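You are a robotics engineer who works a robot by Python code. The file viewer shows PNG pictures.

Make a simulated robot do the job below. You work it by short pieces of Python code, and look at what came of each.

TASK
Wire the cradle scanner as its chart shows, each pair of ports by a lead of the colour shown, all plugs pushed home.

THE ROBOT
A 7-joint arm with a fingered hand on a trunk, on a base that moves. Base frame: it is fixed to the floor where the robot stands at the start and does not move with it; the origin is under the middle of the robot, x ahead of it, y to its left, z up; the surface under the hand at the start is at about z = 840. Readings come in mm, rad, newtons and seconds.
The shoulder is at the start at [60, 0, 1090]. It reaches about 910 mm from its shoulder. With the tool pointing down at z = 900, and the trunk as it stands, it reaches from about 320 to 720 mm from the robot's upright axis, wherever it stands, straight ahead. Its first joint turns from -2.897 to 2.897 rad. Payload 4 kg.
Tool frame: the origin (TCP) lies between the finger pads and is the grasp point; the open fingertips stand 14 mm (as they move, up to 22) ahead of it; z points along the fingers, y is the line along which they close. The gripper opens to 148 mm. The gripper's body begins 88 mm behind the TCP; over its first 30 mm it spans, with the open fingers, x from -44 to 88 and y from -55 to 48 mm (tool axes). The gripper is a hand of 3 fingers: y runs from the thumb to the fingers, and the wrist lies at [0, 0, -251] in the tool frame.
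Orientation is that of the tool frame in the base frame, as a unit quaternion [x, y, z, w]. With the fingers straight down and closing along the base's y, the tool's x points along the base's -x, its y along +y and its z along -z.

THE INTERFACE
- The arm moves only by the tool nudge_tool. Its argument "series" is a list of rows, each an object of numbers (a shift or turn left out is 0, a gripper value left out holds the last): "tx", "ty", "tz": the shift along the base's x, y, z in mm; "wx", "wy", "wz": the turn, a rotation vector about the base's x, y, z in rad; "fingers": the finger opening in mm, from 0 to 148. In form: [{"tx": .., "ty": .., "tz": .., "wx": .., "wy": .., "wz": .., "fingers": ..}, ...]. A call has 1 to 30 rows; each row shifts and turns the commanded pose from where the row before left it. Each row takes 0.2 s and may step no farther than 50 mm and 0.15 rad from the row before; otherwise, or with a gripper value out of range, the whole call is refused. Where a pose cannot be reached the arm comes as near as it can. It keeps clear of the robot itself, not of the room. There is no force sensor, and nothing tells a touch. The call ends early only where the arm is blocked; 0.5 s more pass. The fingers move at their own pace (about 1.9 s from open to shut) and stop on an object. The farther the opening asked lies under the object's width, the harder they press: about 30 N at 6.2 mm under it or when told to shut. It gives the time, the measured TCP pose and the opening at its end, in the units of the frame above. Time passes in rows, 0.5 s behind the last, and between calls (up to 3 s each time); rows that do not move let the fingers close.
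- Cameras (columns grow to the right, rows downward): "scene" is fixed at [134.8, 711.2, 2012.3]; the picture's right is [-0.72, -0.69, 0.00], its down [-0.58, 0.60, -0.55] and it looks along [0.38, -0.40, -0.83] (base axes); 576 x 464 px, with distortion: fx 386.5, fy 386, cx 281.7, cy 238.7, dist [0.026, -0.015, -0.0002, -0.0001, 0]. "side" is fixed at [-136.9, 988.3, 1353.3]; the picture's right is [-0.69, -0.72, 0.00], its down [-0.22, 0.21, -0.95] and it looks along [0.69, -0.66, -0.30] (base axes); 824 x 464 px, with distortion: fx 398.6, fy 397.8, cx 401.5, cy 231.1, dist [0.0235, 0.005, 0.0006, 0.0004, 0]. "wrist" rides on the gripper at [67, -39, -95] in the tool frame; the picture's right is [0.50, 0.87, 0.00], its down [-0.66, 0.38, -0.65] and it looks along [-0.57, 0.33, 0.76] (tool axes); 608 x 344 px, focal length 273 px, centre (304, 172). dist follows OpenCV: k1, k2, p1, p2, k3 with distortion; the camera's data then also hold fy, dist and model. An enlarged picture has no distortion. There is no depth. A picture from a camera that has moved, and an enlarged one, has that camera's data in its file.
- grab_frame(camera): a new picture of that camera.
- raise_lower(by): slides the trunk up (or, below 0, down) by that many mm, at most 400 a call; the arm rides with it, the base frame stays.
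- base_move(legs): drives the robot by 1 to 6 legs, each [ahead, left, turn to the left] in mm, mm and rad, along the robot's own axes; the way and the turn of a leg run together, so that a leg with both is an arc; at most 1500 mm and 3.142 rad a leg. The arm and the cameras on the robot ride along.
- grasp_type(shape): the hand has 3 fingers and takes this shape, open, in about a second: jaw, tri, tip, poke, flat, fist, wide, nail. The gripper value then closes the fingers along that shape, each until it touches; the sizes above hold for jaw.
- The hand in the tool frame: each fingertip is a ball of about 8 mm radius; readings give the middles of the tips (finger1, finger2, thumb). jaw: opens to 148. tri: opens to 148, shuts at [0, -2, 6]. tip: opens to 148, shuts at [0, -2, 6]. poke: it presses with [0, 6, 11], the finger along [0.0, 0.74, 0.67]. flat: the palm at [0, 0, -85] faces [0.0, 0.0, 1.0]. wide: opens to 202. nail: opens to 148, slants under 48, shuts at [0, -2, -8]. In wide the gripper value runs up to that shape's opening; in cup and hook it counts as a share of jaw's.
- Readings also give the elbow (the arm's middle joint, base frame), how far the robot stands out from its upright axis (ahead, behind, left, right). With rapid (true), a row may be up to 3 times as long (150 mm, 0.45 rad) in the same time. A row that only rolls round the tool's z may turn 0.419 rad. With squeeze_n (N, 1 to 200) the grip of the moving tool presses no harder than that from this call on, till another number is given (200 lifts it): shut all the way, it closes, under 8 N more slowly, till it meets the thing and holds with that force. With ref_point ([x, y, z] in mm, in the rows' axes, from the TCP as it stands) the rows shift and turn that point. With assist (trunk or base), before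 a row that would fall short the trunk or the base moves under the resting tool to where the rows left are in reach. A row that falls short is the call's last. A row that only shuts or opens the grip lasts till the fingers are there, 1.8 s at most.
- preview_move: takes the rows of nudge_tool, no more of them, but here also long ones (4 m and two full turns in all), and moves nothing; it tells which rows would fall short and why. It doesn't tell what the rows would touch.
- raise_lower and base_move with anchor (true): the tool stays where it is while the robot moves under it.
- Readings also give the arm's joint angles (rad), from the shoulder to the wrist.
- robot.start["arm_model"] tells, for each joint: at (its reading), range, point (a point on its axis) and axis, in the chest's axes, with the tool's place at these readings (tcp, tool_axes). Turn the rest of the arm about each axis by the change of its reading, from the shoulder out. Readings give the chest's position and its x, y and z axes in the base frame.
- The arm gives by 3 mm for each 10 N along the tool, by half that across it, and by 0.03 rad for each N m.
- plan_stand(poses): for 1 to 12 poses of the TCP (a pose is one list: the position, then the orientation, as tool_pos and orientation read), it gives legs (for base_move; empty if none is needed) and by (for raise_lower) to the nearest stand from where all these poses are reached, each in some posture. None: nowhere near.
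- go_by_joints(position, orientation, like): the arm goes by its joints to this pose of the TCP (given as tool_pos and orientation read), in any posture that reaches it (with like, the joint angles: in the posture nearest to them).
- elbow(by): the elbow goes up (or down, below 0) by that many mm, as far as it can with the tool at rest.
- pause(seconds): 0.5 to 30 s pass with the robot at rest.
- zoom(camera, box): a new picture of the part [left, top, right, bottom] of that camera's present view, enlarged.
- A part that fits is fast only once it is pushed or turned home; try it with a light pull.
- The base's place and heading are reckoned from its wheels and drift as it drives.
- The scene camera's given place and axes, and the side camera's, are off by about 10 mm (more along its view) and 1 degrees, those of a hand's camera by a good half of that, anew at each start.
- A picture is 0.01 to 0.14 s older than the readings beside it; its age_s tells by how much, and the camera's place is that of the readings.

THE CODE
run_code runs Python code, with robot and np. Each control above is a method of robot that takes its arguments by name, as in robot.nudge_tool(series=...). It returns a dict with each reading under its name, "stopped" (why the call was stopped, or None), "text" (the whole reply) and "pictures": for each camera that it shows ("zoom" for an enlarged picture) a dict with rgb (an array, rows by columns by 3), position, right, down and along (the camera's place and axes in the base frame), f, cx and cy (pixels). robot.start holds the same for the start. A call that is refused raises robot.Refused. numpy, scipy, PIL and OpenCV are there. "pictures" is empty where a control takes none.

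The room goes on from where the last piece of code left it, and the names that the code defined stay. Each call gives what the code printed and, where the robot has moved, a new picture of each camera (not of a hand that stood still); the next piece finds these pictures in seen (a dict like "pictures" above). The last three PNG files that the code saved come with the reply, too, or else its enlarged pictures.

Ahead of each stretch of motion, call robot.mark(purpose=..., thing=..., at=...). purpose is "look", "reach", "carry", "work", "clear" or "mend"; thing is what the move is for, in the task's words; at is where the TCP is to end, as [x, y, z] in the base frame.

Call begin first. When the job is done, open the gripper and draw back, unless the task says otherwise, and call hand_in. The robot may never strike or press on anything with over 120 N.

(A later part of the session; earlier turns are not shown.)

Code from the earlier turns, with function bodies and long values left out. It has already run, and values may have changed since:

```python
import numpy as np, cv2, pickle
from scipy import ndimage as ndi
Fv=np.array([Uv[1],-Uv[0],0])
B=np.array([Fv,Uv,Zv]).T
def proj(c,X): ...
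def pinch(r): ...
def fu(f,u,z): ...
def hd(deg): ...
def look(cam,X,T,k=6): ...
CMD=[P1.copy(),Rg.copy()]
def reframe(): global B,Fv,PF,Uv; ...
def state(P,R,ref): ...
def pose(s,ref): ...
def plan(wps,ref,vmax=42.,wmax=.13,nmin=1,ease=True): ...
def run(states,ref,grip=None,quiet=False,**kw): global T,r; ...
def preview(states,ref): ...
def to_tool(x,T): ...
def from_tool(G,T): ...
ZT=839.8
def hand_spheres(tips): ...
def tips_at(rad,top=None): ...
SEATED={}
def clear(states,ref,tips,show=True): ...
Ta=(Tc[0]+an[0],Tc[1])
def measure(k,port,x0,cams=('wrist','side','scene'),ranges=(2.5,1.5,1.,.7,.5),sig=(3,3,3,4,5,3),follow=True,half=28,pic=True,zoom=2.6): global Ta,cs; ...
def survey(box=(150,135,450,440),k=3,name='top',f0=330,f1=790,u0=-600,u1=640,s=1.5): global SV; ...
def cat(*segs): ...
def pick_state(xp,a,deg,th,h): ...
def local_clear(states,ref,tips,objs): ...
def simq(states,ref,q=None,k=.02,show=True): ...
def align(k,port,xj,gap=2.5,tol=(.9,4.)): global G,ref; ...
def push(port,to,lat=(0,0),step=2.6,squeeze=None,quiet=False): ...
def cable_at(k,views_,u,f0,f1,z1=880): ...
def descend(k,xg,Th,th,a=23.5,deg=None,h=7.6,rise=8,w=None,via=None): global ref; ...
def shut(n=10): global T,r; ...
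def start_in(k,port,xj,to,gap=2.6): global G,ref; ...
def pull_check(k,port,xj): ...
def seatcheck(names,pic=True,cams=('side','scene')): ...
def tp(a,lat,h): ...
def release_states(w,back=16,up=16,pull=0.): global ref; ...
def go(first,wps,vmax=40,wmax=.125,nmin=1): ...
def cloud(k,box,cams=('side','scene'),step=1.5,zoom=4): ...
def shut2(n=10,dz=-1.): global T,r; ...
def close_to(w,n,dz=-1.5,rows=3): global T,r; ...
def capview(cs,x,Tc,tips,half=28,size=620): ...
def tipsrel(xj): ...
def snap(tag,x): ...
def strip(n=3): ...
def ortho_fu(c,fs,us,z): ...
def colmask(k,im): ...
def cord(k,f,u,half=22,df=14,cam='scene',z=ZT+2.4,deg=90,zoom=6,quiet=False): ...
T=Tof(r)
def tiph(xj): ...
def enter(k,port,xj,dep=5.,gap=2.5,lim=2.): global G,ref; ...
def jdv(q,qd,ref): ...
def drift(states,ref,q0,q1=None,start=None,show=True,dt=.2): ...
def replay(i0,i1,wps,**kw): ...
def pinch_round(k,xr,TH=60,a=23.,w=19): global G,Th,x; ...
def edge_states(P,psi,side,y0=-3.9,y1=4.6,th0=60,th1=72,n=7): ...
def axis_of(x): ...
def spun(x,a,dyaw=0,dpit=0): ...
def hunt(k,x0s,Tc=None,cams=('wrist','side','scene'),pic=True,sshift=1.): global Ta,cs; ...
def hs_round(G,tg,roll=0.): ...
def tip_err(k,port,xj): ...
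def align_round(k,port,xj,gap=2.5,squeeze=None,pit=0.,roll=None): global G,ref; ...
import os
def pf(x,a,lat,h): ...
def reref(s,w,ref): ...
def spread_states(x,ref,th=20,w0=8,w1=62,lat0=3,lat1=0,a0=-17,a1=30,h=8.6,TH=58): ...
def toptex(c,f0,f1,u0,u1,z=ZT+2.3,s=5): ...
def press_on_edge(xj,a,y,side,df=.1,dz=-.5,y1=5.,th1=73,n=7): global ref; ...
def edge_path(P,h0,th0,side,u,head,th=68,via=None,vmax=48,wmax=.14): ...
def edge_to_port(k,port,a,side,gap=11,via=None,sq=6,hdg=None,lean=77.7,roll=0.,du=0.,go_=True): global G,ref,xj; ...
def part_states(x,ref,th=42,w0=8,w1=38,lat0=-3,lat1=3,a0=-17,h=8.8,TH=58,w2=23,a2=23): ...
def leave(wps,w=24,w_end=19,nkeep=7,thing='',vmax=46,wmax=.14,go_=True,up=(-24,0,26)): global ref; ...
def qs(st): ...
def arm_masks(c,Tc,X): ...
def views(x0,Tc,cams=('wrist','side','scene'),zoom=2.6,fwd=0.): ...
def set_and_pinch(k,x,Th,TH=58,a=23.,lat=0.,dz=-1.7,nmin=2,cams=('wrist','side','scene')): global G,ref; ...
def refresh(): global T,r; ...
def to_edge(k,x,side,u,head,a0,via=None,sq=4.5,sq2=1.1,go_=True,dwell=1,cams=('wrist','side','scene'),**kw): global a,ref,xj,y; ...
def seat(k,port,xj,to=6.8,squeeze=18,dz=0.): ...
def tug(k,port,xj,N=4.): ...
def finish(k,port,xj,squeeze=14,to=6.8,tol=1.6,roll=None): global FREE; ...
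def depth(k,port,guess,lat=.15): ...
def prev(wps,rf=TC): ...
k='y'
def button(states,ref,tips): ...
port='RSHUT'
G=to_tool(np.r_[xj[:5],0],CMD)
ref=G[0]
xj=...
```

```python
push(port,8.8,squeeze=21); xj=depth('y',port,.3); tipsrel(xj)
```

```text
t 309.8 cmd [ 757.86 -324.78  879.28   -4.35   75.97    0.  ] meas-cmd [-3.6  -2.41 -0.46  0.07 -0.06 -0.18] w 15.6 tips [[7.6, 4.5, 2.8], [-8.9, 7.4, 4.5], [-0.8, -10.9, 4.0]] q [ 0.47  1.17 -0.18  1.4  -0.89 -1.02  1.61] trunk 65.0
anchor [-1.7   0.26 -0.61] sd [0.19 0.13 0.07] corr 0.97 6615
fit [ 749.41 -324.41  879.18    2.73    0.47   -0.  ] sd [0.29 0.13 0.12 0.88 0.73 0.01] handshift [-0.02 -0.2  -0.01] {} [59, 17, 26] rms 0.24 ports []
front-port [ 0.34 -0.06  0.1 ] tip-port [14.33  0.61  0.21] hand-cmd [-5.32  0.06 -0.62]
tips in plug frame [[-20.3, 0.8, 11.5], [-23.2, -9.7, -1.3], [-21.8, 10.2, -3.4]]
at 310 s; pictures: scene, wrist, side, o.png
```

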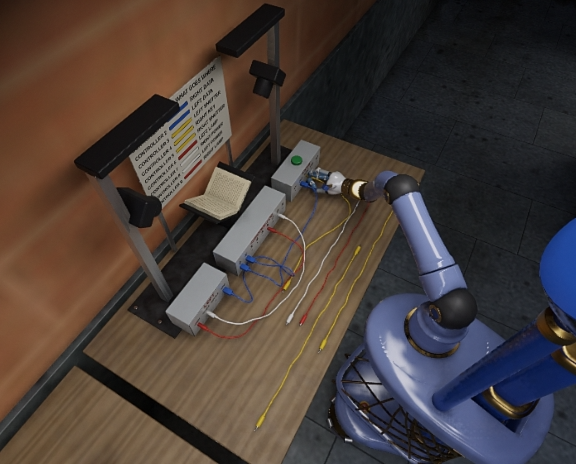

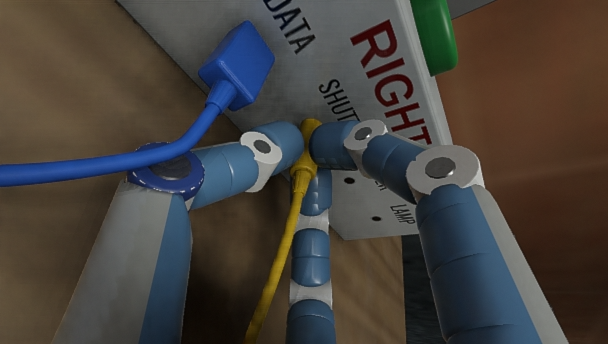

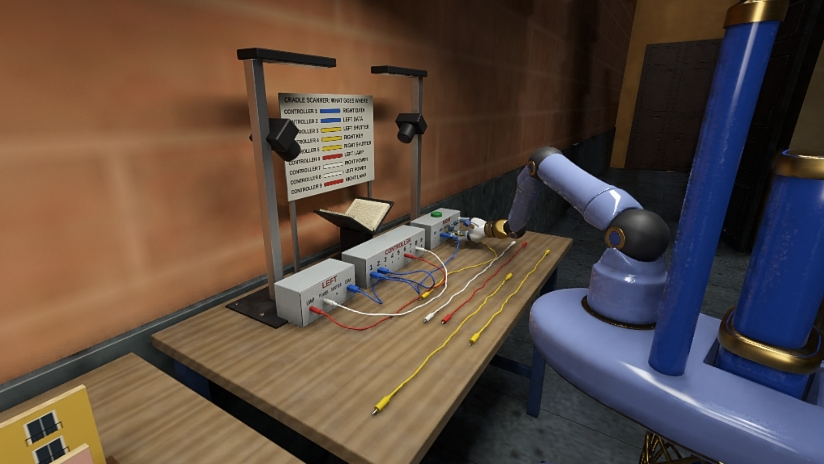

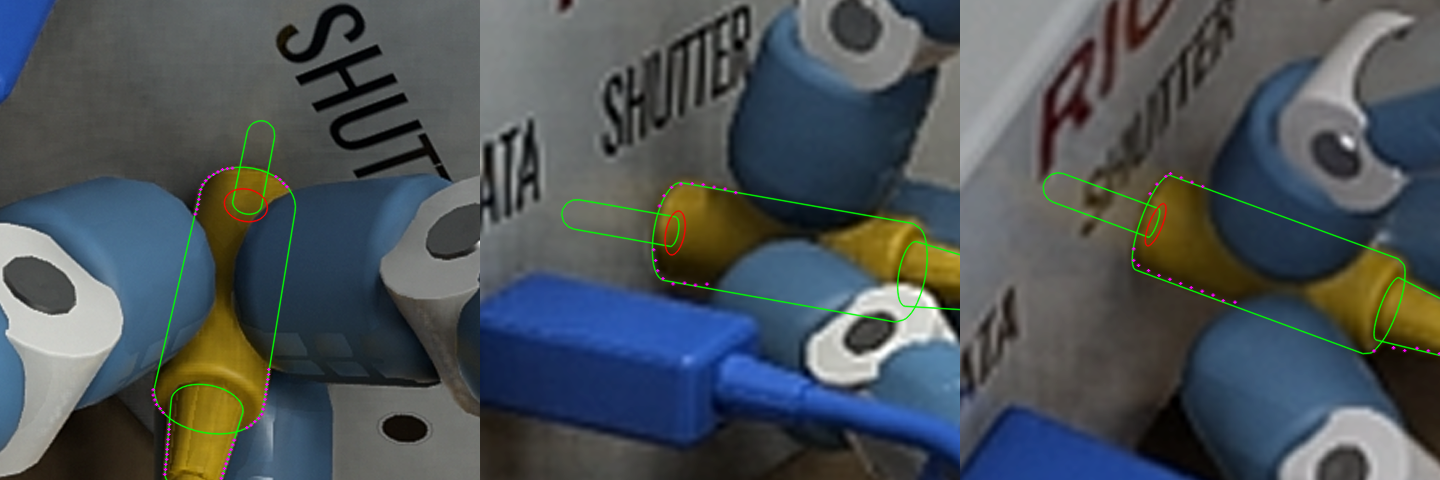

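```python
xj=tug('y',port,xj,N=3.5); survey()
```

```text
t 310.9 cmd [ 749.28 -324.78  879.28   -4.35   75.97    0.  ] meas-cmd [ 2.51  0.15  0.3   0.27  0.05 -0.17] w 14.4 tips [[7.6, 4.5, 2.8], [-8.9, 7.4, 4.5], [0.2, -12.3, 3.6]] q [ 0.47  1.16 -0.18  1.42 -0.88 -1.03  1.61] trunk 65.0
anchor [-0.34  1.47  0.  ] sd [0.19 0.13 0.07] corr 0.97 6720
fit [ 749.57 -324.37  879.17    1.1    -0.01   -0.  ] sd [0.3  0.13 0.12 0.83 0.71 0.01] handshift [-0.09 -0.33 -0.05] {} [60, 18, 28] rms 0.27 ports []
front-port [ 0.5  -0.01  0.09] tip-port [14.5   0.26  0.09] hand-cmd [ 2.07  1.14 -0.04]
tips in plug frame [[-21.8, 1.4, 11.9], [-24.2, -9.3, -0.9], [-23.6, 12.4, -2.7]]
pull N 2.5
at 311 s; pictures: scene, wrist, side, o.png, top.png
```

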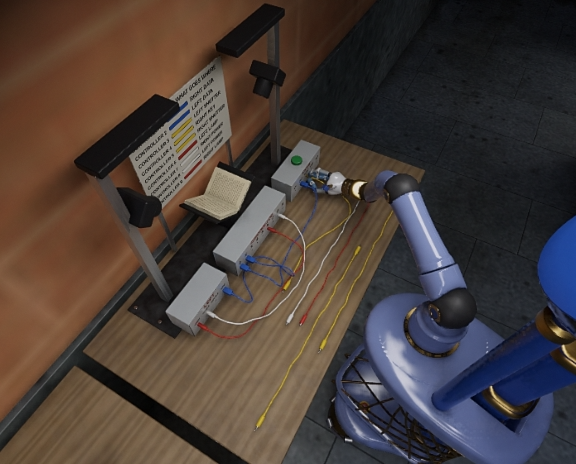

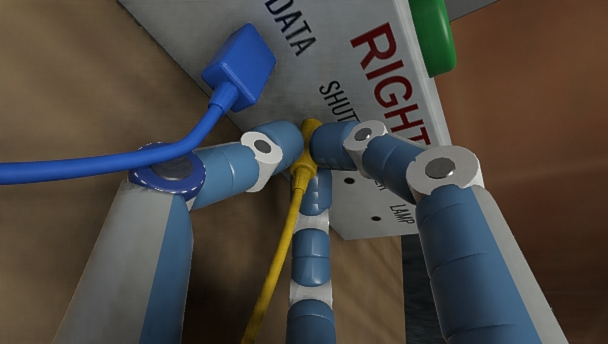

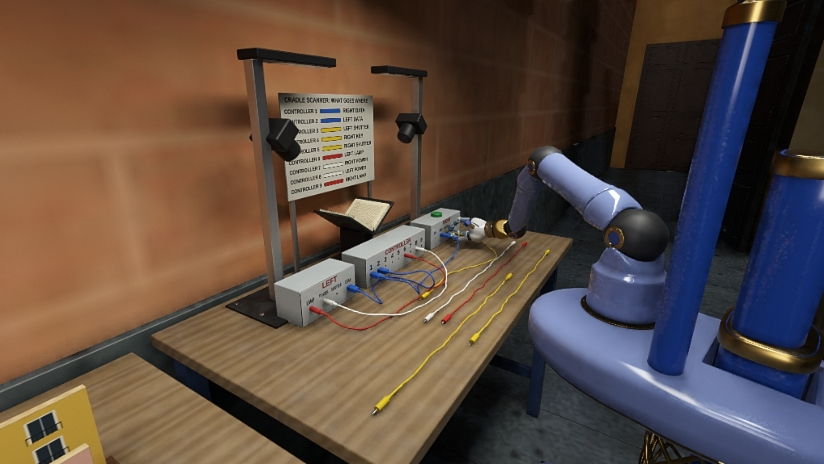

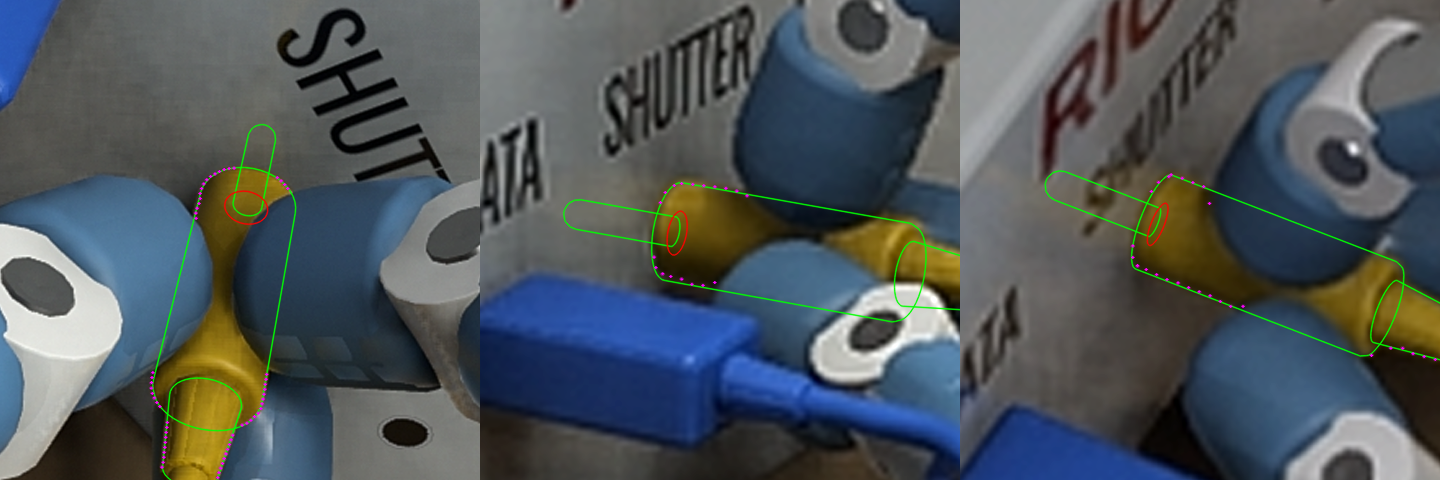

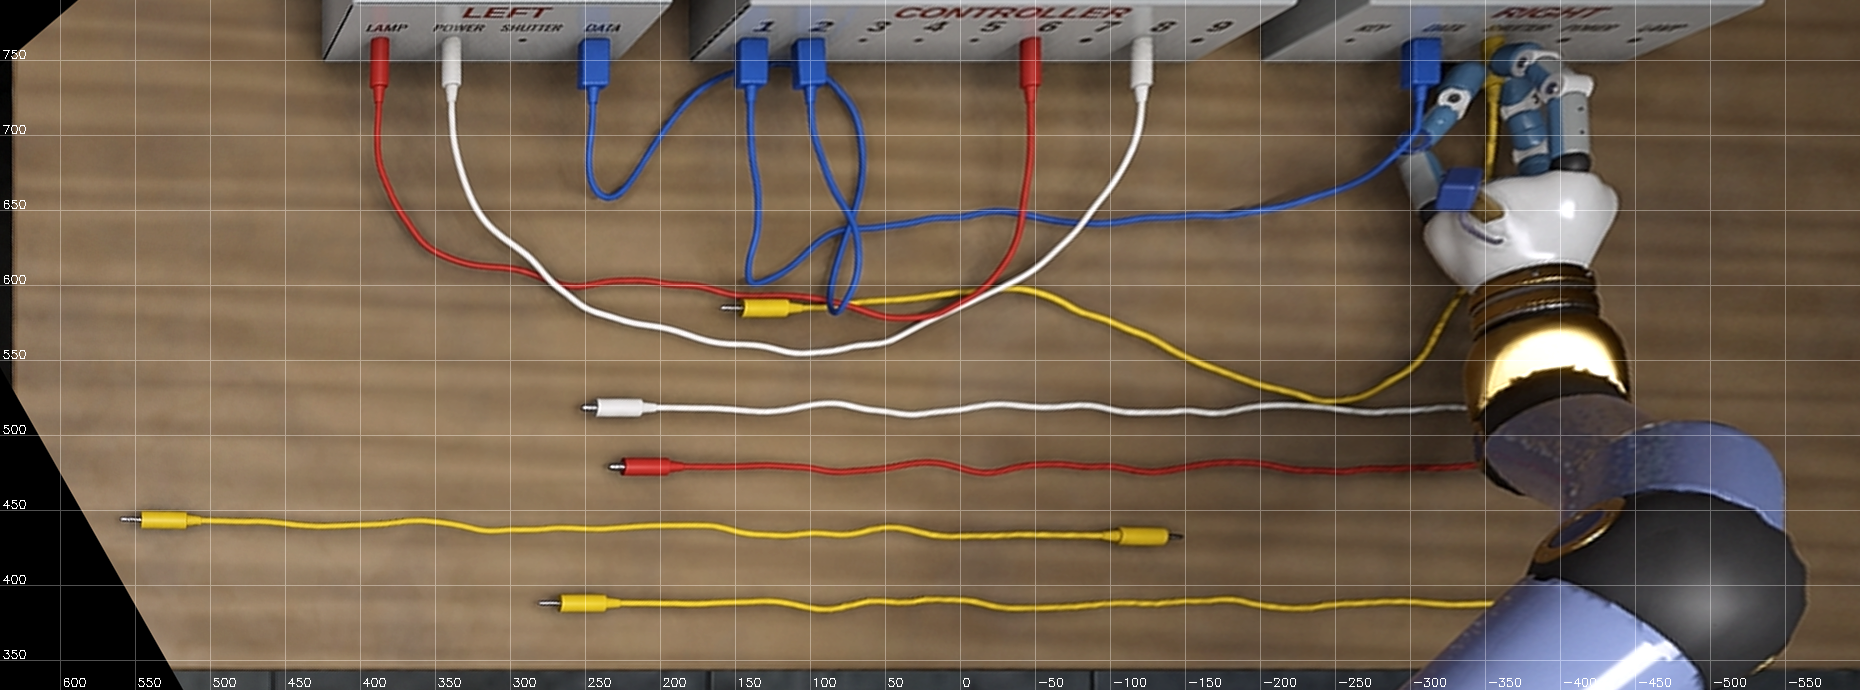

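```python
SEATED['RSHUT']='y'
for hd1,hd2,th in ((-75,-85,52),(-65,-70,60),(-45,-55,62)):
    L=np.r_[583,-255,ZT+9.2,hd1,th,0]
    wps=[np.r_[668,-322,915,-14,72,0],np.r_[605,-275,895,hd1*.75,max(th,62),0],L+[2,-2,16,2,0,0],L]
    st=leave(wps,w_end=14,go_=False,up=(-30,-2,7)); n1=len(st)
    st2=go(st,[np.r_[578,-330,ZT+9.2,hd1,th,0],np.r_[585,-400,ZT+9.2,(hd1+hd2)/2,th,0],np.r_[596,-465,ZT+9.2,hd2,th,0]],vmax=26)[n1:]
    print(hd1,th,n1,len(st2)); qs(st+st2); clear(st[3:]+st2,ref,tips_at(15))
```

```text
-75 52 15 11
[[ -4.35  75.97   0.48   1.15  -0.18   1.43  -0.88  -1.04   1.61   0.  ]
 [ -5.56  72.62   0.49   1.04  -0.22   1.58  -0.92  -1.04   1.61   0.  ]
 [-28.83  69.48   0.31   0.82  -0.22   1.98  -0.31  -0.9    1.32   0.  ]
 [-51.6   63.63   0.01   0.77  -0.29   2.07   0.44  -0.73   1.1    0.  ]
 [-70.77  52.68  -0.25   0.81  -0.47   1.95   1.27  -0.42   0.69   0.  ]
 [-75.    52.    -0.25   0.89  -0.47   1.91   1.41  -0.43   0.65   0.  ]
 [-75.    52.    -0.12   0.94  -0.51   1.81   1.29  -0.34   0.67   0.  ]
 [-80.25  52.     0.01   1.04  -0.52   1.54   1.77  -0.29   0.19   0.  ]
 [-84.68  52.     0.23   1.12  -0.32   1.26   1.98  -0.45  -0.16   0.  ]
 [-85.    52.     0.25   1.12  -0.31   1.24   2.    -0.46  -0.18   0.  ]]
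clearance {'table': (1.2, 'tip1', 11)}
-65 60 14 11
[[ -4.35  75.97   0.48   1.15  -0.18   1.43  -0.88  -1.04   1.61   0.  ]
 [ -5.17  72.67   0.49   1.05  -0.22   1.57  -0.93  -1.04   1.61   0.  ]
 [-26.65  68.72   0.33   0.81  -0.22   1.97  -0.38  -0.89   1.36   0.  ]
 [-47.67  62.2    0.04   0.75  -0.29   2.1    0.29  -0.73   1.16   0.  ]
 [-64.33  60.    -0.18   0.86  -0.36   2.05   0.86  -0.67   1.04   0.  ]
 [-65.    60.    -0.13   0.89  -0.37   2.02   0.81  -0.66   1.06   0.  ]
 [-65.47  60.     0.03   0.94  -0.39   1.88   0.67  -0.58   1.09   0.  ]
 [-68.56  60.     0.12   1.05  -0.44   1.63   0.72  -0.42   1.03   0.  ]
 [-70.    60.     0.15   1.12  -0.5    1.48   0.79  -0.32   0.98   0.  ]]
 [-70.    60.     0.15   1.12  -0.5    1.48   0.79  -0.32   0.98   0.  ]]
clearance {'table': (-0.4, 'dist1', 21)}
-45 62 11 11
[[ -4.35  75.97   0.48   1.15  -0.18   1.43  -0.88  -1.04   1.61   0.  ]
 [ -5.62  72.63   0.49   1.04  -0.22   1.58  -0.92  -1.04   1.61   0.  ]
 [-26.91  64.6    0.31   0.76  -0.23   2.03  -0.4   -0.84   1.37   0.  ]
 [-44.25  62.     0.07   0.83  -0.26   2.19   0.19  -0.9    1.23   0.  ]
 [-45.    62.     0.12   0.86  -0.27   2.15   0.15  -0.89   1.25   0.  ]
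 [-45.93  62.     0.26   0.91  -0.29   1.98  -0.01  -0.79   1.31   0.  ]
 [-52.12  62.     0.32   1.    -0.32   1.73   0.05  -0.62   1.32   0.  ]
 [-55.    62.     0.34   1.05  -0.33   1.59   0.08  -0.52   1.33   0.  ]]
 [-55.    62.     0.34   1.05  -0.33   1.59   0.08  -0.52   1.33   0.  ]]
clearance {'table': (-0.9, 'dist1', 18)}
at 311 s; pictures: none, as the robot has not moved
```

```python
L=np.r_[580,-245,ZT+9.0,-50,56,0]
wps=[np.r_[666,-322,912,-13,72,0],np.r_[605,-270,893,-40,62,0],L+[2,-2,20,1,0,0]]
st=leave(wps,w_end=14,go_=False,up=(-30,-2,7)); qs(st)
st=leave(wps,w_end=14,up=(-30,-2,7),thing='yellow cord',nkeep=8)
survey()
```

```text
[[ -4.35  75.97   0.48   1.15  -0.18   1.43  -0.88  -1.04   1.61   0.  ]
 [ -4.35  75.97   0.48   1.15  -0.18   1.43  -0.88  -1.04   1.61   0.  ]
 [ -4.35  74.6    0.48   1.13  -0.19   1.47  -0.91  -1.04   1.61   0.  ]
 [ -5.12  72.67   0.49   1.05  -0.22   1.57  -0.93  -1.04   1.61   0.  ]
 [-12.33  72.09   0.46   0.92  -0.21   1.75  -0.78  -0.99   1.53   0.  ]
 [-19.48  70.47   0.4    0.86  -0.21   1.89  -0.59  -0.96   1.43   0.  ]
 [-26.43  68.07   0.33   0.81  -0.22   2.    -0.38  -0.91   1.35   0.  ]
 [-33.21  65.26   0.24   0.77  -0.23   2.08  -0.17  -0.85   1.28   0.  ]
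 [-39.84  62.08   0.14   0.74  -0.25   2.14   0.04  -0.79   1.22   0.  ]
 [-45.09  58.95   0.07   0.73  -0.27   2.17   0.21  -0.73   1.18   0.  ]
 [-48.05  56.77   0.02   0.73  -0.28   2.17   0.31  -0.69   1.16   0.  ]
 [-49.    56.     0.01   0.73  -0.28   2.17   0.34  -0.67   1.16   0.  ]]
 [-49.    56.     0.01   0.73  -0.28   2.17   0.34  -0.67   1.16   0.  ]]
t 314.2 cmd [ 582.  -247.   868.8  -49.    56.     0. ] meas-cmd [ 2.05 -2.01  0.93  0.45  0.   -0.06] w 13.1 tips [[13.1, 5.8, 5.3], [-13.2, 7.0, 5.7], [-0.4, -15.3, 6.1]] q [-0.    0.74 -0.3   2.17  0.33 -0.66  1.18] trunk 65.0
at 314 s; pictures: scene, wrist, side, top.png
```

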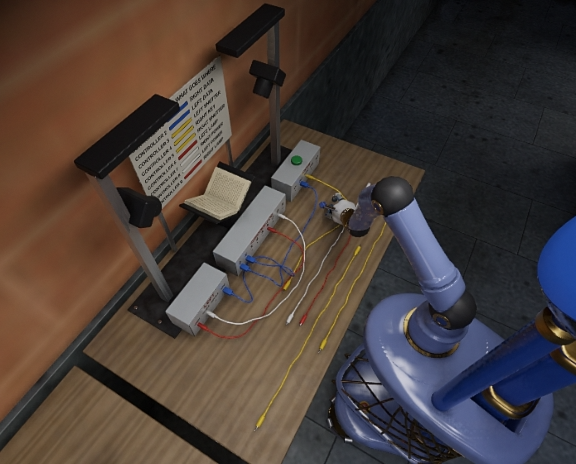

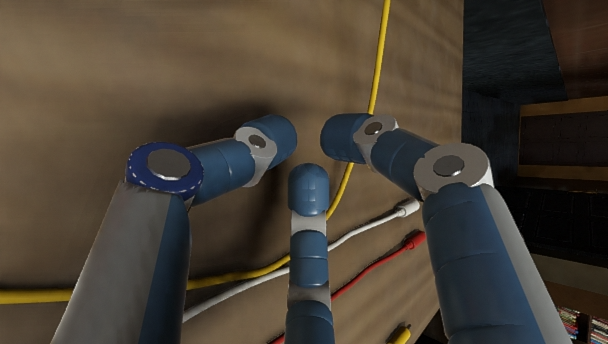

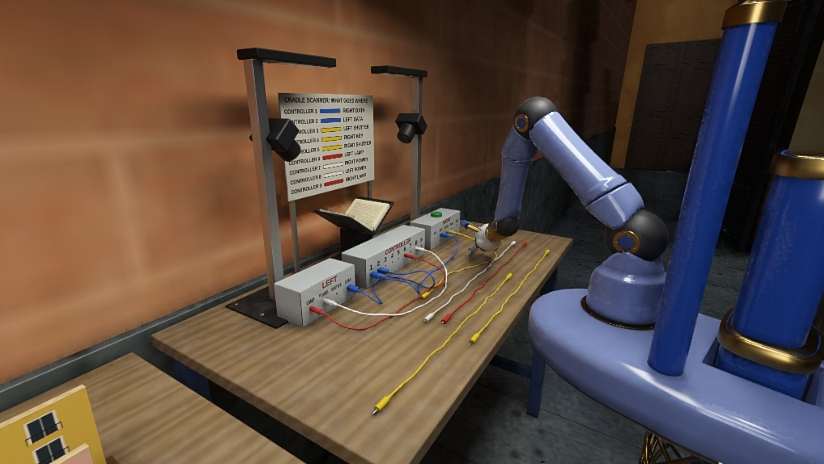

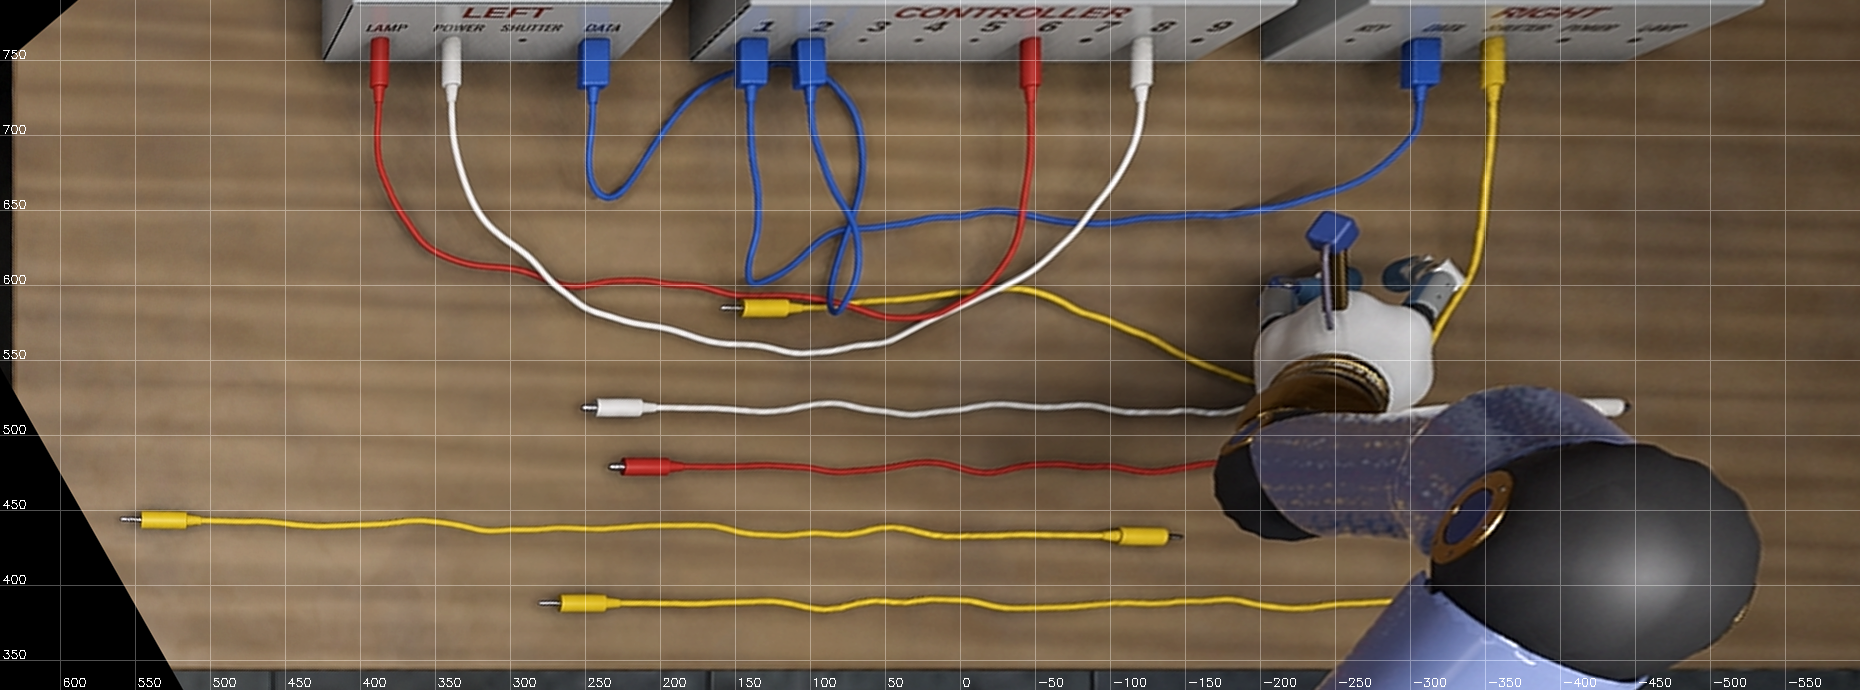

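```python
cw=look('wrist',fu(575,-310,ZT+10),T,1.0); csn=look('scene',fu(590,-320,ZT+5),T,5)
my=ndi.distance_transform_edt(~isplug('y',cw['rgb'].astype(float)))-ndi.distance_transform_edt(isplug('y',cw['rgb'].astype(float)))
cp=B.T@csn['position']
for f,u in ((640,-347),(620,-344),(600,-337),(580,-325),(562,-314)):
    P0=np.array([f,u,ZT+2.3]); out=[]
    for h in np.arange(0,45,1.):
        P=P0+(cp-P0)*h/(cp[2]-P0[2]); uv=proj(cw,B@P); 
        if 0<=uv[0]<my.shape[1] and 0<=uv[1]<my.shape[0]: out.append((my[int(uv[1]),int(uv[0])],h,P))
    if out: o=min(out,key=lambda t:t[0]); print(f,u,'dist',o[0],'h',o[1]+2.3,o[2])
```

```text
640 -347 dist -3.605551275463989 h 33.3 [ 630.84 -320.4   873.1 ]
620 -344 dist -3.0 h 27.3 [ 613.04 -322.62  867.1 ]
600 -337 dist 20.0 h 10.3 [ 597.91 -330.2   850.1 ]
580 -325 dist -1.0 h 16.3 [ 576.58 -313.25  856.1 ]
562 -314 dist -3.605551275463989 h 15.3 [ 559.02 -303.21  855.1 ]
at 314 s; pictures: 1134_zoom.png, 1135_zoom.png
```

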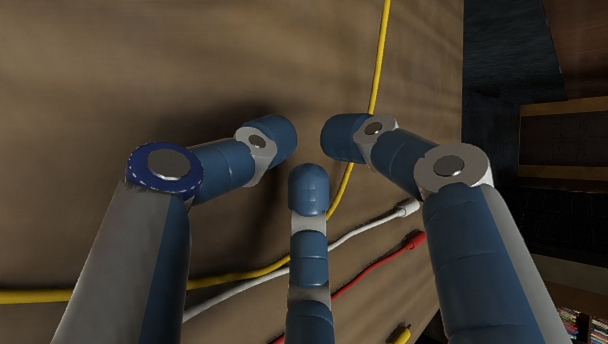

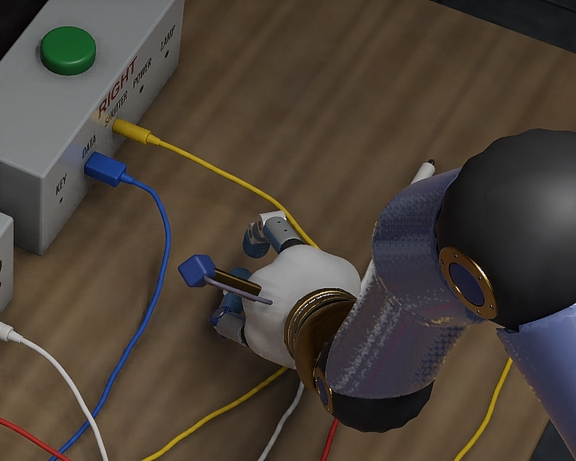

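```python
ref=pinch(31); s=state(*CMD,ref); print(s)
for h1,h2,t1,t2 in ((-15,-10,32,30),(-25,-15,36,34),(-82,-90,34,34)):
    e=lambda h:B.T@hd(h-90)*26.8
    P=lambda f,u,h,t,z=8.9:np.r_[np.array([f,u,ZT+z])-e(h),h,t,0]
    wps=[P(570,-262,(h1-49)/2,46,20),P(566,-272,h1,t1),P(566,-330,h1,t1),P(580,-410,(h1+h2)/2,t2),P(596,-470,h2,t2)]
    st=plan(wps,ref,vmax=28,wmax=.145); print(h1,len(st)); qs(st); clear(st,ref,tips_at(31))
```

```text
[ 579.07 -243.62  862.17  -49.     56.      0.  ]
-15 15
[[-46.97  54.98   0.02   0.72  -0.29   2.17   0.27  -0.65   1.18   0.  ]
 [-35.18  48.13   0.23   0.67  -0.17   2.13  -0.13  -0.49   1.25   0.  ]
 [-22.27  38.31   0.6    0.66   0.16   2.    -0.67  -0.19   1.39   0.  ]
 [-15.    32.     1.04   0.84   0.68   1.83  -0.97   0.2    1.32   0.  ]
 [-14.76  31.71   1.17   1.     0.83   1.65  -0.94   0.37   1.12   0.  ]
 [-12.77  30.05   1.19   1.17   0.95   1.37  -0.89   0.59   0.87   0.  ]
 [-10.81  30.     1.14   1.31   1.03   1.06  -0.85   0.77   0.65   0.  ]
 [-10.    30.     1.1    1.36   1.06   0.91  -0.83   0.84   0.56   0.  ]]
 [-10.    30.     1.1    1.36   1.06   0.91  -0.83   0.84   0.56   0.  ]]
clearance {'table': (0.9, 'tip1', 14)}
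-25 14
[[-47.31  54.59   0.02   0.72  -0.29   2.17   0.28  -0.63   1.18   0.  ]
 [-37.17  46.14   0.21   0.66  -0.17   2.1   -0.07  -0.42   1.23   0.  ]
 [-25.09  36.08   0.6    0.68   0.18   1.97  -0.54  -0.12   1.31   0.  ]
 [-25.    36.     0.83   0.77   0.37   1.82  -0.66   0.     1.27   0.  ]
 [-22.62  34.73   1.04   0.94   0.62   1.6   -0.75   0.23   1.12   0.  ]
 [-18.44  34.     1.13   1.14   0.83   1.32  -0.76   0.47   0.86   0.  ]
 [-15.41  34.     1.13   1.27   0.92   1.08  -0.73   0.62   0.67   0.  ]
 [-15.    34.     1.12   1.28   0.93   1.05  -0.73   0.65   0.64   0.  ]]
clearance {'table': (0.9, 'tip1', 13)}
-82 15
[[-50.98  54.9   -0.04   0.74  -0.32   2.15   0.4   -0.61   1.15   0.  ]
 [-62.64  47.87  -0.26   0.81  -0.55   1.97   0.88  -0.26   0.96   0.  ]
 [-75.9   38.57  -0.58   1.22  -1.16   1.76   1.2    0.45   1.14   0.  ]
 [-82.    34.    -0.44   1.29  -1.21   1.59   1.13   0.64   1.29   0.  ]
 [-82.57  34.    -0.29   1.33  -1.21   1.43   1.12   0.68   1.29   0.  ]
 [-85.75  34.    -0.13   1.42  -1.26   1.16   1.08   0.79   1.44   0.  ]
 [-88.76  34.     0.08   1.5   -1.32   0.79   1.02   0.92   1.64   0.  ]
 [-90.    34.     0.2    1.54  -1.35   0.56   0.99   1.     1.76   0.  ]]
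 [-90.    34.     0.2    1.54  -1.35   0.56   0.99   1.     1.76   0.  ]]
clearance {'table': (0.9, 'tip1', 14)}
at 314 s; pictures: none, as the robot has not moved
```

```python
ref=np.array(tips_at(18)[2]); s=state(*CMD,ref); print(s)
Z=ZT+8.9
wps=[np.r_[584,-246,ZT+15,-49,56,-14],np.r_[582,-262,Z,-49,56,-21],np.r_[582,-330,Z,-49,57,-21],np.r_[595,-400,Z,-50,59,-21],np.r_[610,-445,Z,-50,61,-21]]
st=plan(wps,ref,vmax=26,wmax=.13); print(len(st)); qs(st); clear(st,ref,tips_at(18))
P,R=pose(st[-1],ref); print([(n,np.round(B.T@(P+R@c_)-[0,0,ZT]).tolist()) for c_,rr,n in hand_spheres(tips_at(18)) if n[:3] in('tip','dis')]); preview(st,ref)
```

```text
[ 593.21 -236.14  867.56  -49.     56.      0.  ]
13
[[-49.    56.    -0.04   0.74  -0.32   2.17   0.37  -0.66   1.14   0.  ]
 [-49.    56.    -0.1    0.77  -0.38   2.16   0.45  -0.64   1.06   0.  ]
 [-49.    56.    -0.19   0.83  -0.45   2.13   0.57  -0.61   0.93   0.  ]
 [-49.    56.    -0.26   0.9   -0.53   2.08   0.66  -0.58   0.82   0.  ]
 [-49.    56.22  -0.19   0.91  -0.52   2.04   0.6   -0.57   0.84   0.  ]
 [-49.    56.63  -0.12   0.92  -0.52   1.99   0.53  -0.57   0.86   0.  ]
 [-49.02  57.11  -0.06   0.94  -0.51   1.95   0.47  -0.56   0.87   0.  ]
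 [-49.39  57.73  -0.     0.96  -0.5    1.88   0.43  -0.54   0.88   0.  ]
 [-49.87  58.48   0.04   1.    -0.5    1.8    0.41  -0.52   0.89   0.  ]
 [-50.    59.35   0.09   1.03  -0.49   1.73   0.38  -0.5    0.89   0.  ]
 [-50.    60.22   0.14   1.06  -0.48   1.65   0.35  -0.49   0.9    0.  ]
 [-50.    60.8    0.16   1.08  -0.48   1.61   0.34  -0.48   0.9    0.  ]
 [-50.    61.     0.17   1.09  -0.48   1.59   0.34  -0.47   0.9    0.  ]]
 [-50.    61.     0.17   1.09  -0.48   1.59   0.34  -0.47   0.9    0.  ]]
clearance {'table': (-4.3, 'fing2', 12)}
[('tip0', [614.0, -459.0, 37.0]), ('dist0', [616.0, -455.0, 46.0]), ('dist0', [617.0, -452.0, 56.0]), ('tip1', [588.0, -464.0, 20.0]), ('dist1', [577.0, -462.0, 22.0]), ('dist1', [567.0, -461.0, 24.0]), ('tip2', [610.0, -445.0, 9.0]), ('dist2', [608.0, -434.0, 9.0]), ('dist2', [606.0, -424.0, 9.0])]
13 rows; every row is in reach
fingertips at the last pose, as now bent (base frame): [[705.0, -300.0, 873.0], [685.0, -309.0, 860.0], [699.0, -290.0, 851.0]]
at 314 s; pictures: scene, wrist, side
```

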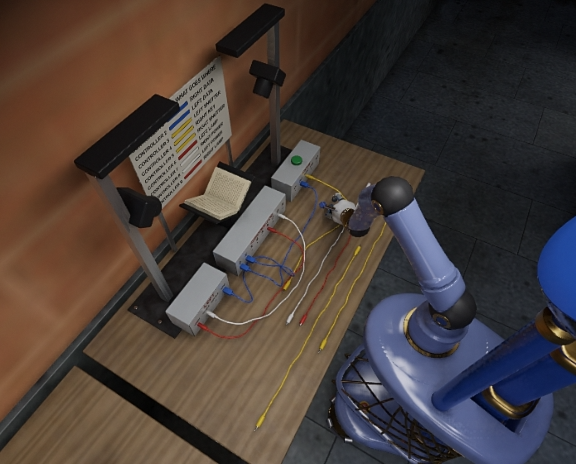

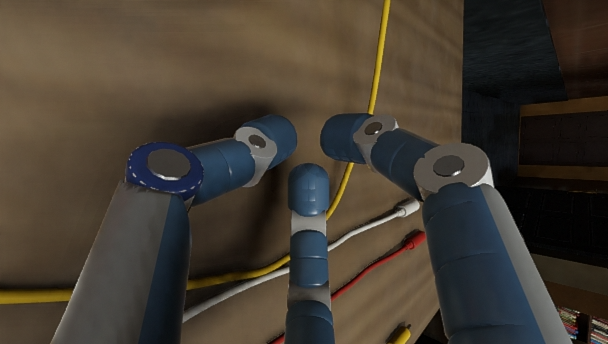

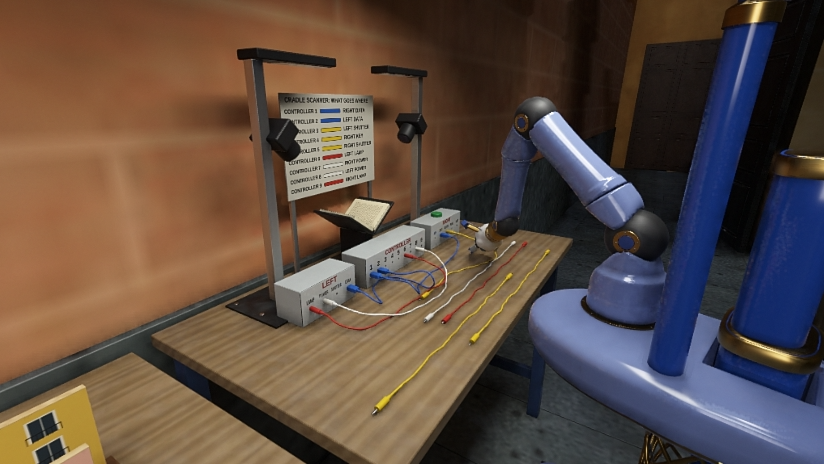

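```python
wps=[np.r_[584,-246,ZT+15,-48,55,-12],np.r_[582,-262,Z,-47,54,-18],np.r_[582,-330,Z,-45,54,-18],np.r_[595,-400,Z,-43,54,-18],np.r_[608,-445,Z,-42,54,-18]]
st=plan(wps,ref,vmax=24,wmax=.13); print(len(st)); qs(st); w_=clear(st,ref,tips_at(18))
if w_['table'][0]>-.6:
    robot.mark(purpose='work',thing='yellow lead, drawn out from under the other leads',at=list(pose(st[-1],ref)[0]))
    run(st,ref,grip=20); survey()
```

```text
13
[[-48.89  55.89  -0.03   0.74  -0.32   2.17   0.36  -0.66   1.14   0.  ]
 [-48.52  55.52  -0.09   0.77  -0.37   2.16   0.43  -0.64   1.06   0.  ]
 [-47.72  54.66  -0.17   0.82  -0.45   2.12   0.52  -0.59   0.94   0.  ]
 [-46.64  54.    -0.16   0.86  -0.48   2.07   0.51  -0.56   0.89   0.  ]
 [-45.94  54.    -0.08   0.86  -0.47   2.03   0.42  -0.55   0.91   0.  ]
 [-45.33  54.    -0.01   0.87  -0.45   1.99   0.35  -0.54   0.92   0.  ]
 [-44.65  54.     0.06   0.89  -0.43   1.93   0.27  -0.52   0.94   0.  ]
 [-43.96  54.     0.13   0.91  -0.41   1.87   0.21  -0.49   0.95   0.  ]
 [-43.31  54.     0.19   0.93  -0.39   1.79   0.15  -0.46   0.96   0.  ]
 [-42.73  54.     0.25   0.96  -0.37   1.71   0.09  -0.42   0.97   0.  ]
 [-42.3   54.     0.3    0.98  -0.34   1.63   0.05  -0.38   0.97   0.  ]
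 [-42.07  54.     0.33   1.    -0.33   1.58   0.03  -0.36   0.98   0.  ]
 [-42.    54.     0.34   1.    -0.32   1.56   0.02  -0.35   0.98   0.  ]]
 [-42.    54.     0.34   1.    -0.32   1.56   0.02  -0.35   0.98   0.  ]]
clearance {'table': (0.9, 'tip2', 12)}
t 317.2 cmd [ 608.  -445.   848.7  -42.    54.   -18. ] meas-cmd [ 0.61  0.48  0.8   0.1  -0.01 -0.02] w 19.9 tips [[15.5, 8.0, 5.4], [-16.0, 8.9, 6.2], [0.8, -18.7, 5.8]] q [ 0.34  1.   -0.32  1.56  0.02 -0.35  0.98] trunk 65.0
at 317 s; pictures: scene, wrist, side, top.png
```

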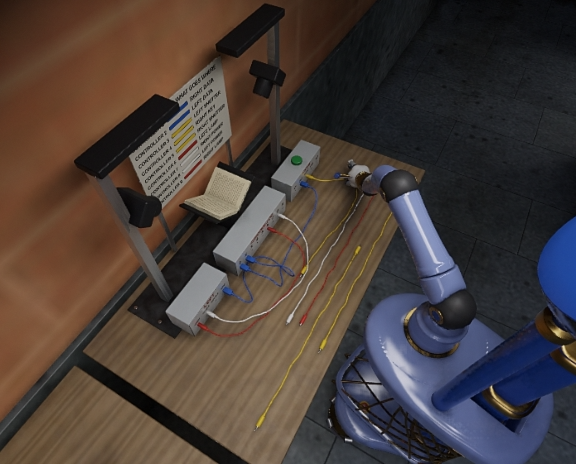

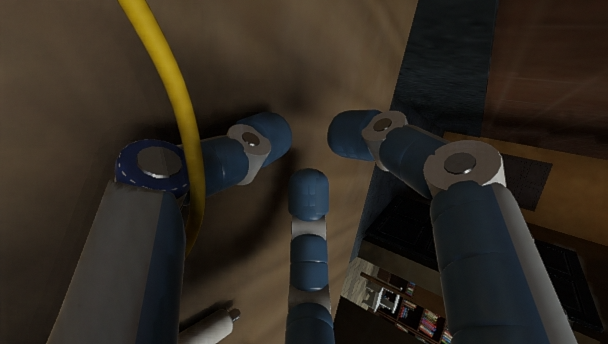

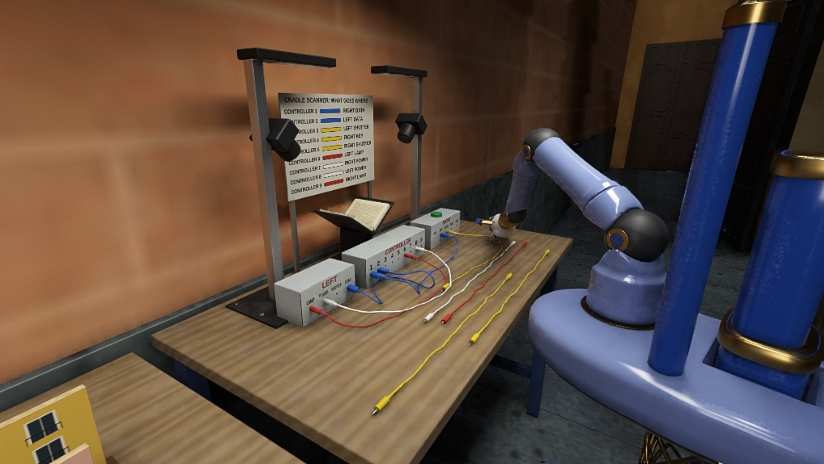

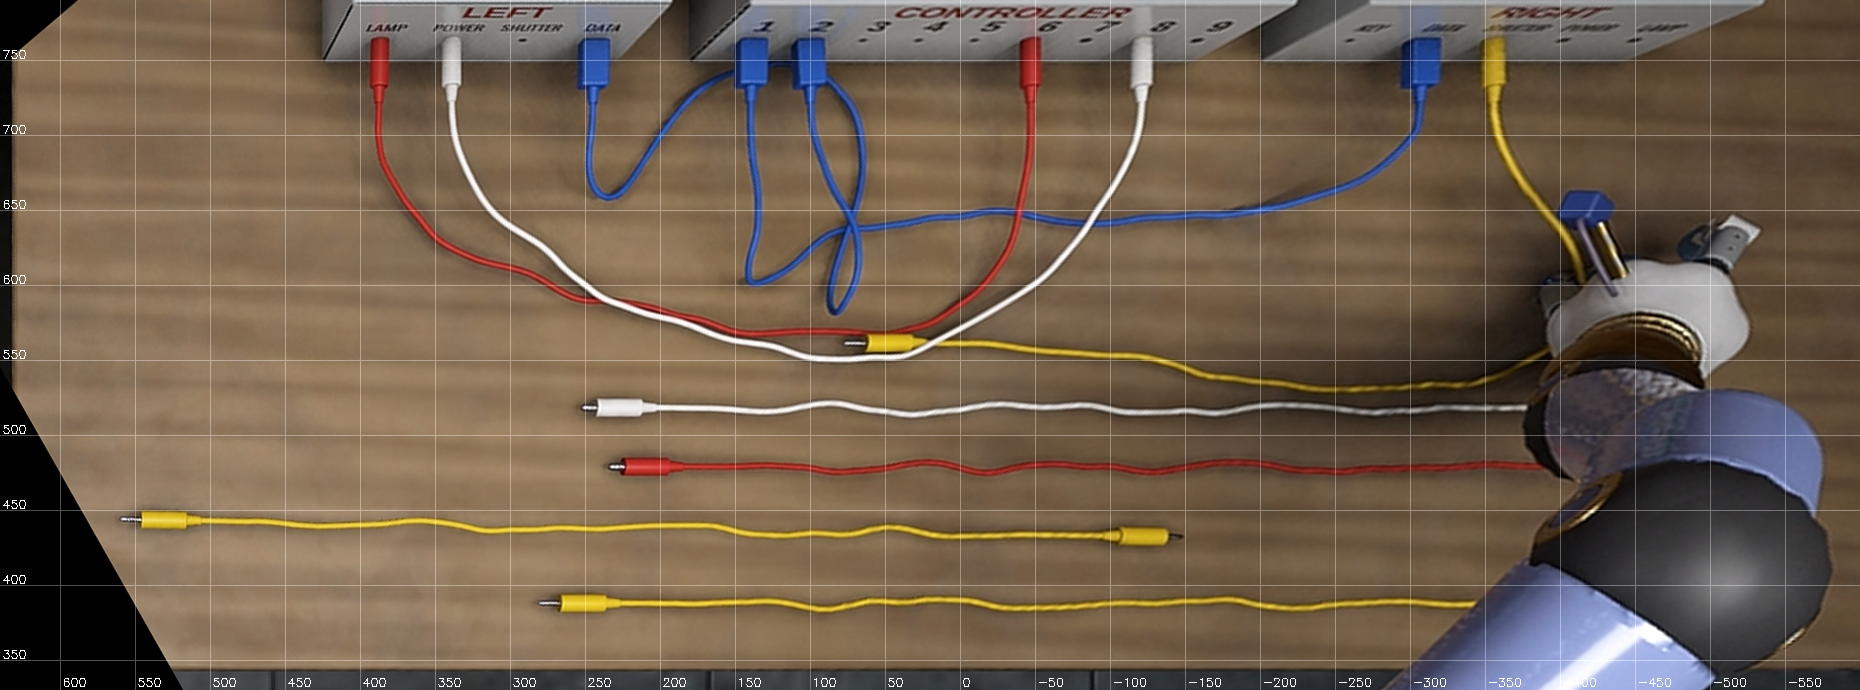

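```python
st=plan([np.r_[648,-508,Z+.3,-42,57,-14]],ref,vmax=20,wmax=.13); print(len(st)); qs(st); w_=clear(st,ref,tips_at(18)); preview(st,ref)
if w_['table'][0]>-.6:
    run(st,ref); survey()
```

```text
7
[[-42.    54.19   0.35   1.01  -0.31   1.54   0.01  -0.34   0.98   0.  ]
 [-42.    54.65   0.38   1.03  -0.29   1.49  -0.01  -0.33   0.99   0.  ]
 [-42.    55.32   0.42   1.06  -0.26   1.41  -0.04  -0.3    1.     0.  ]
 [-42.    55.99   0.47   1.1   -0.22   1.33  -0.07  -0.27   1.01   0.  ]
 [-42.    56.55   0.5    1.13  -0.18   1.26  -0.1   -0.24   1.02   0.  ]
 [-42.    56.89   0.52   1.15  -0.16   1.21  -0.11  -0.22   1.02   0.  ]
 [-42.    57.     0.53   1.15  -0.15   1.19  -0.12  -0.21   1.03   0.  ]]
 [-42.    57.     0.53   1.15  -0.15   1.19  -0.12  -0.21   1.03   0.  ]]
clearance {'table': (0.9, 'tip2', 0)}
7 rows; every row is in reach
fingertips at the last pose, as now bent (base frame): [[760.0, -356.0, 875.0], [737.0, -367.0, 856.0], [751.0, -340.0, 849.0]]
t 319.1 cmd [ 648. -508.  849.  -42.   57.  -14.] meas-cmd [ 2.07  0.38 -1.09  0.31  0.01 -0.11] w 19.4 tips [[15.5, 8.0, 5.4], [-16.0, 8.9, 6.2], [0.8, -18.7, 5.8]] q [ 0.53  1.15 -0.14  1.19 -0.12 -0.21  1.01] trunk 65.0
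at 319 s; pictures: scene, wrist, side, top.png
```

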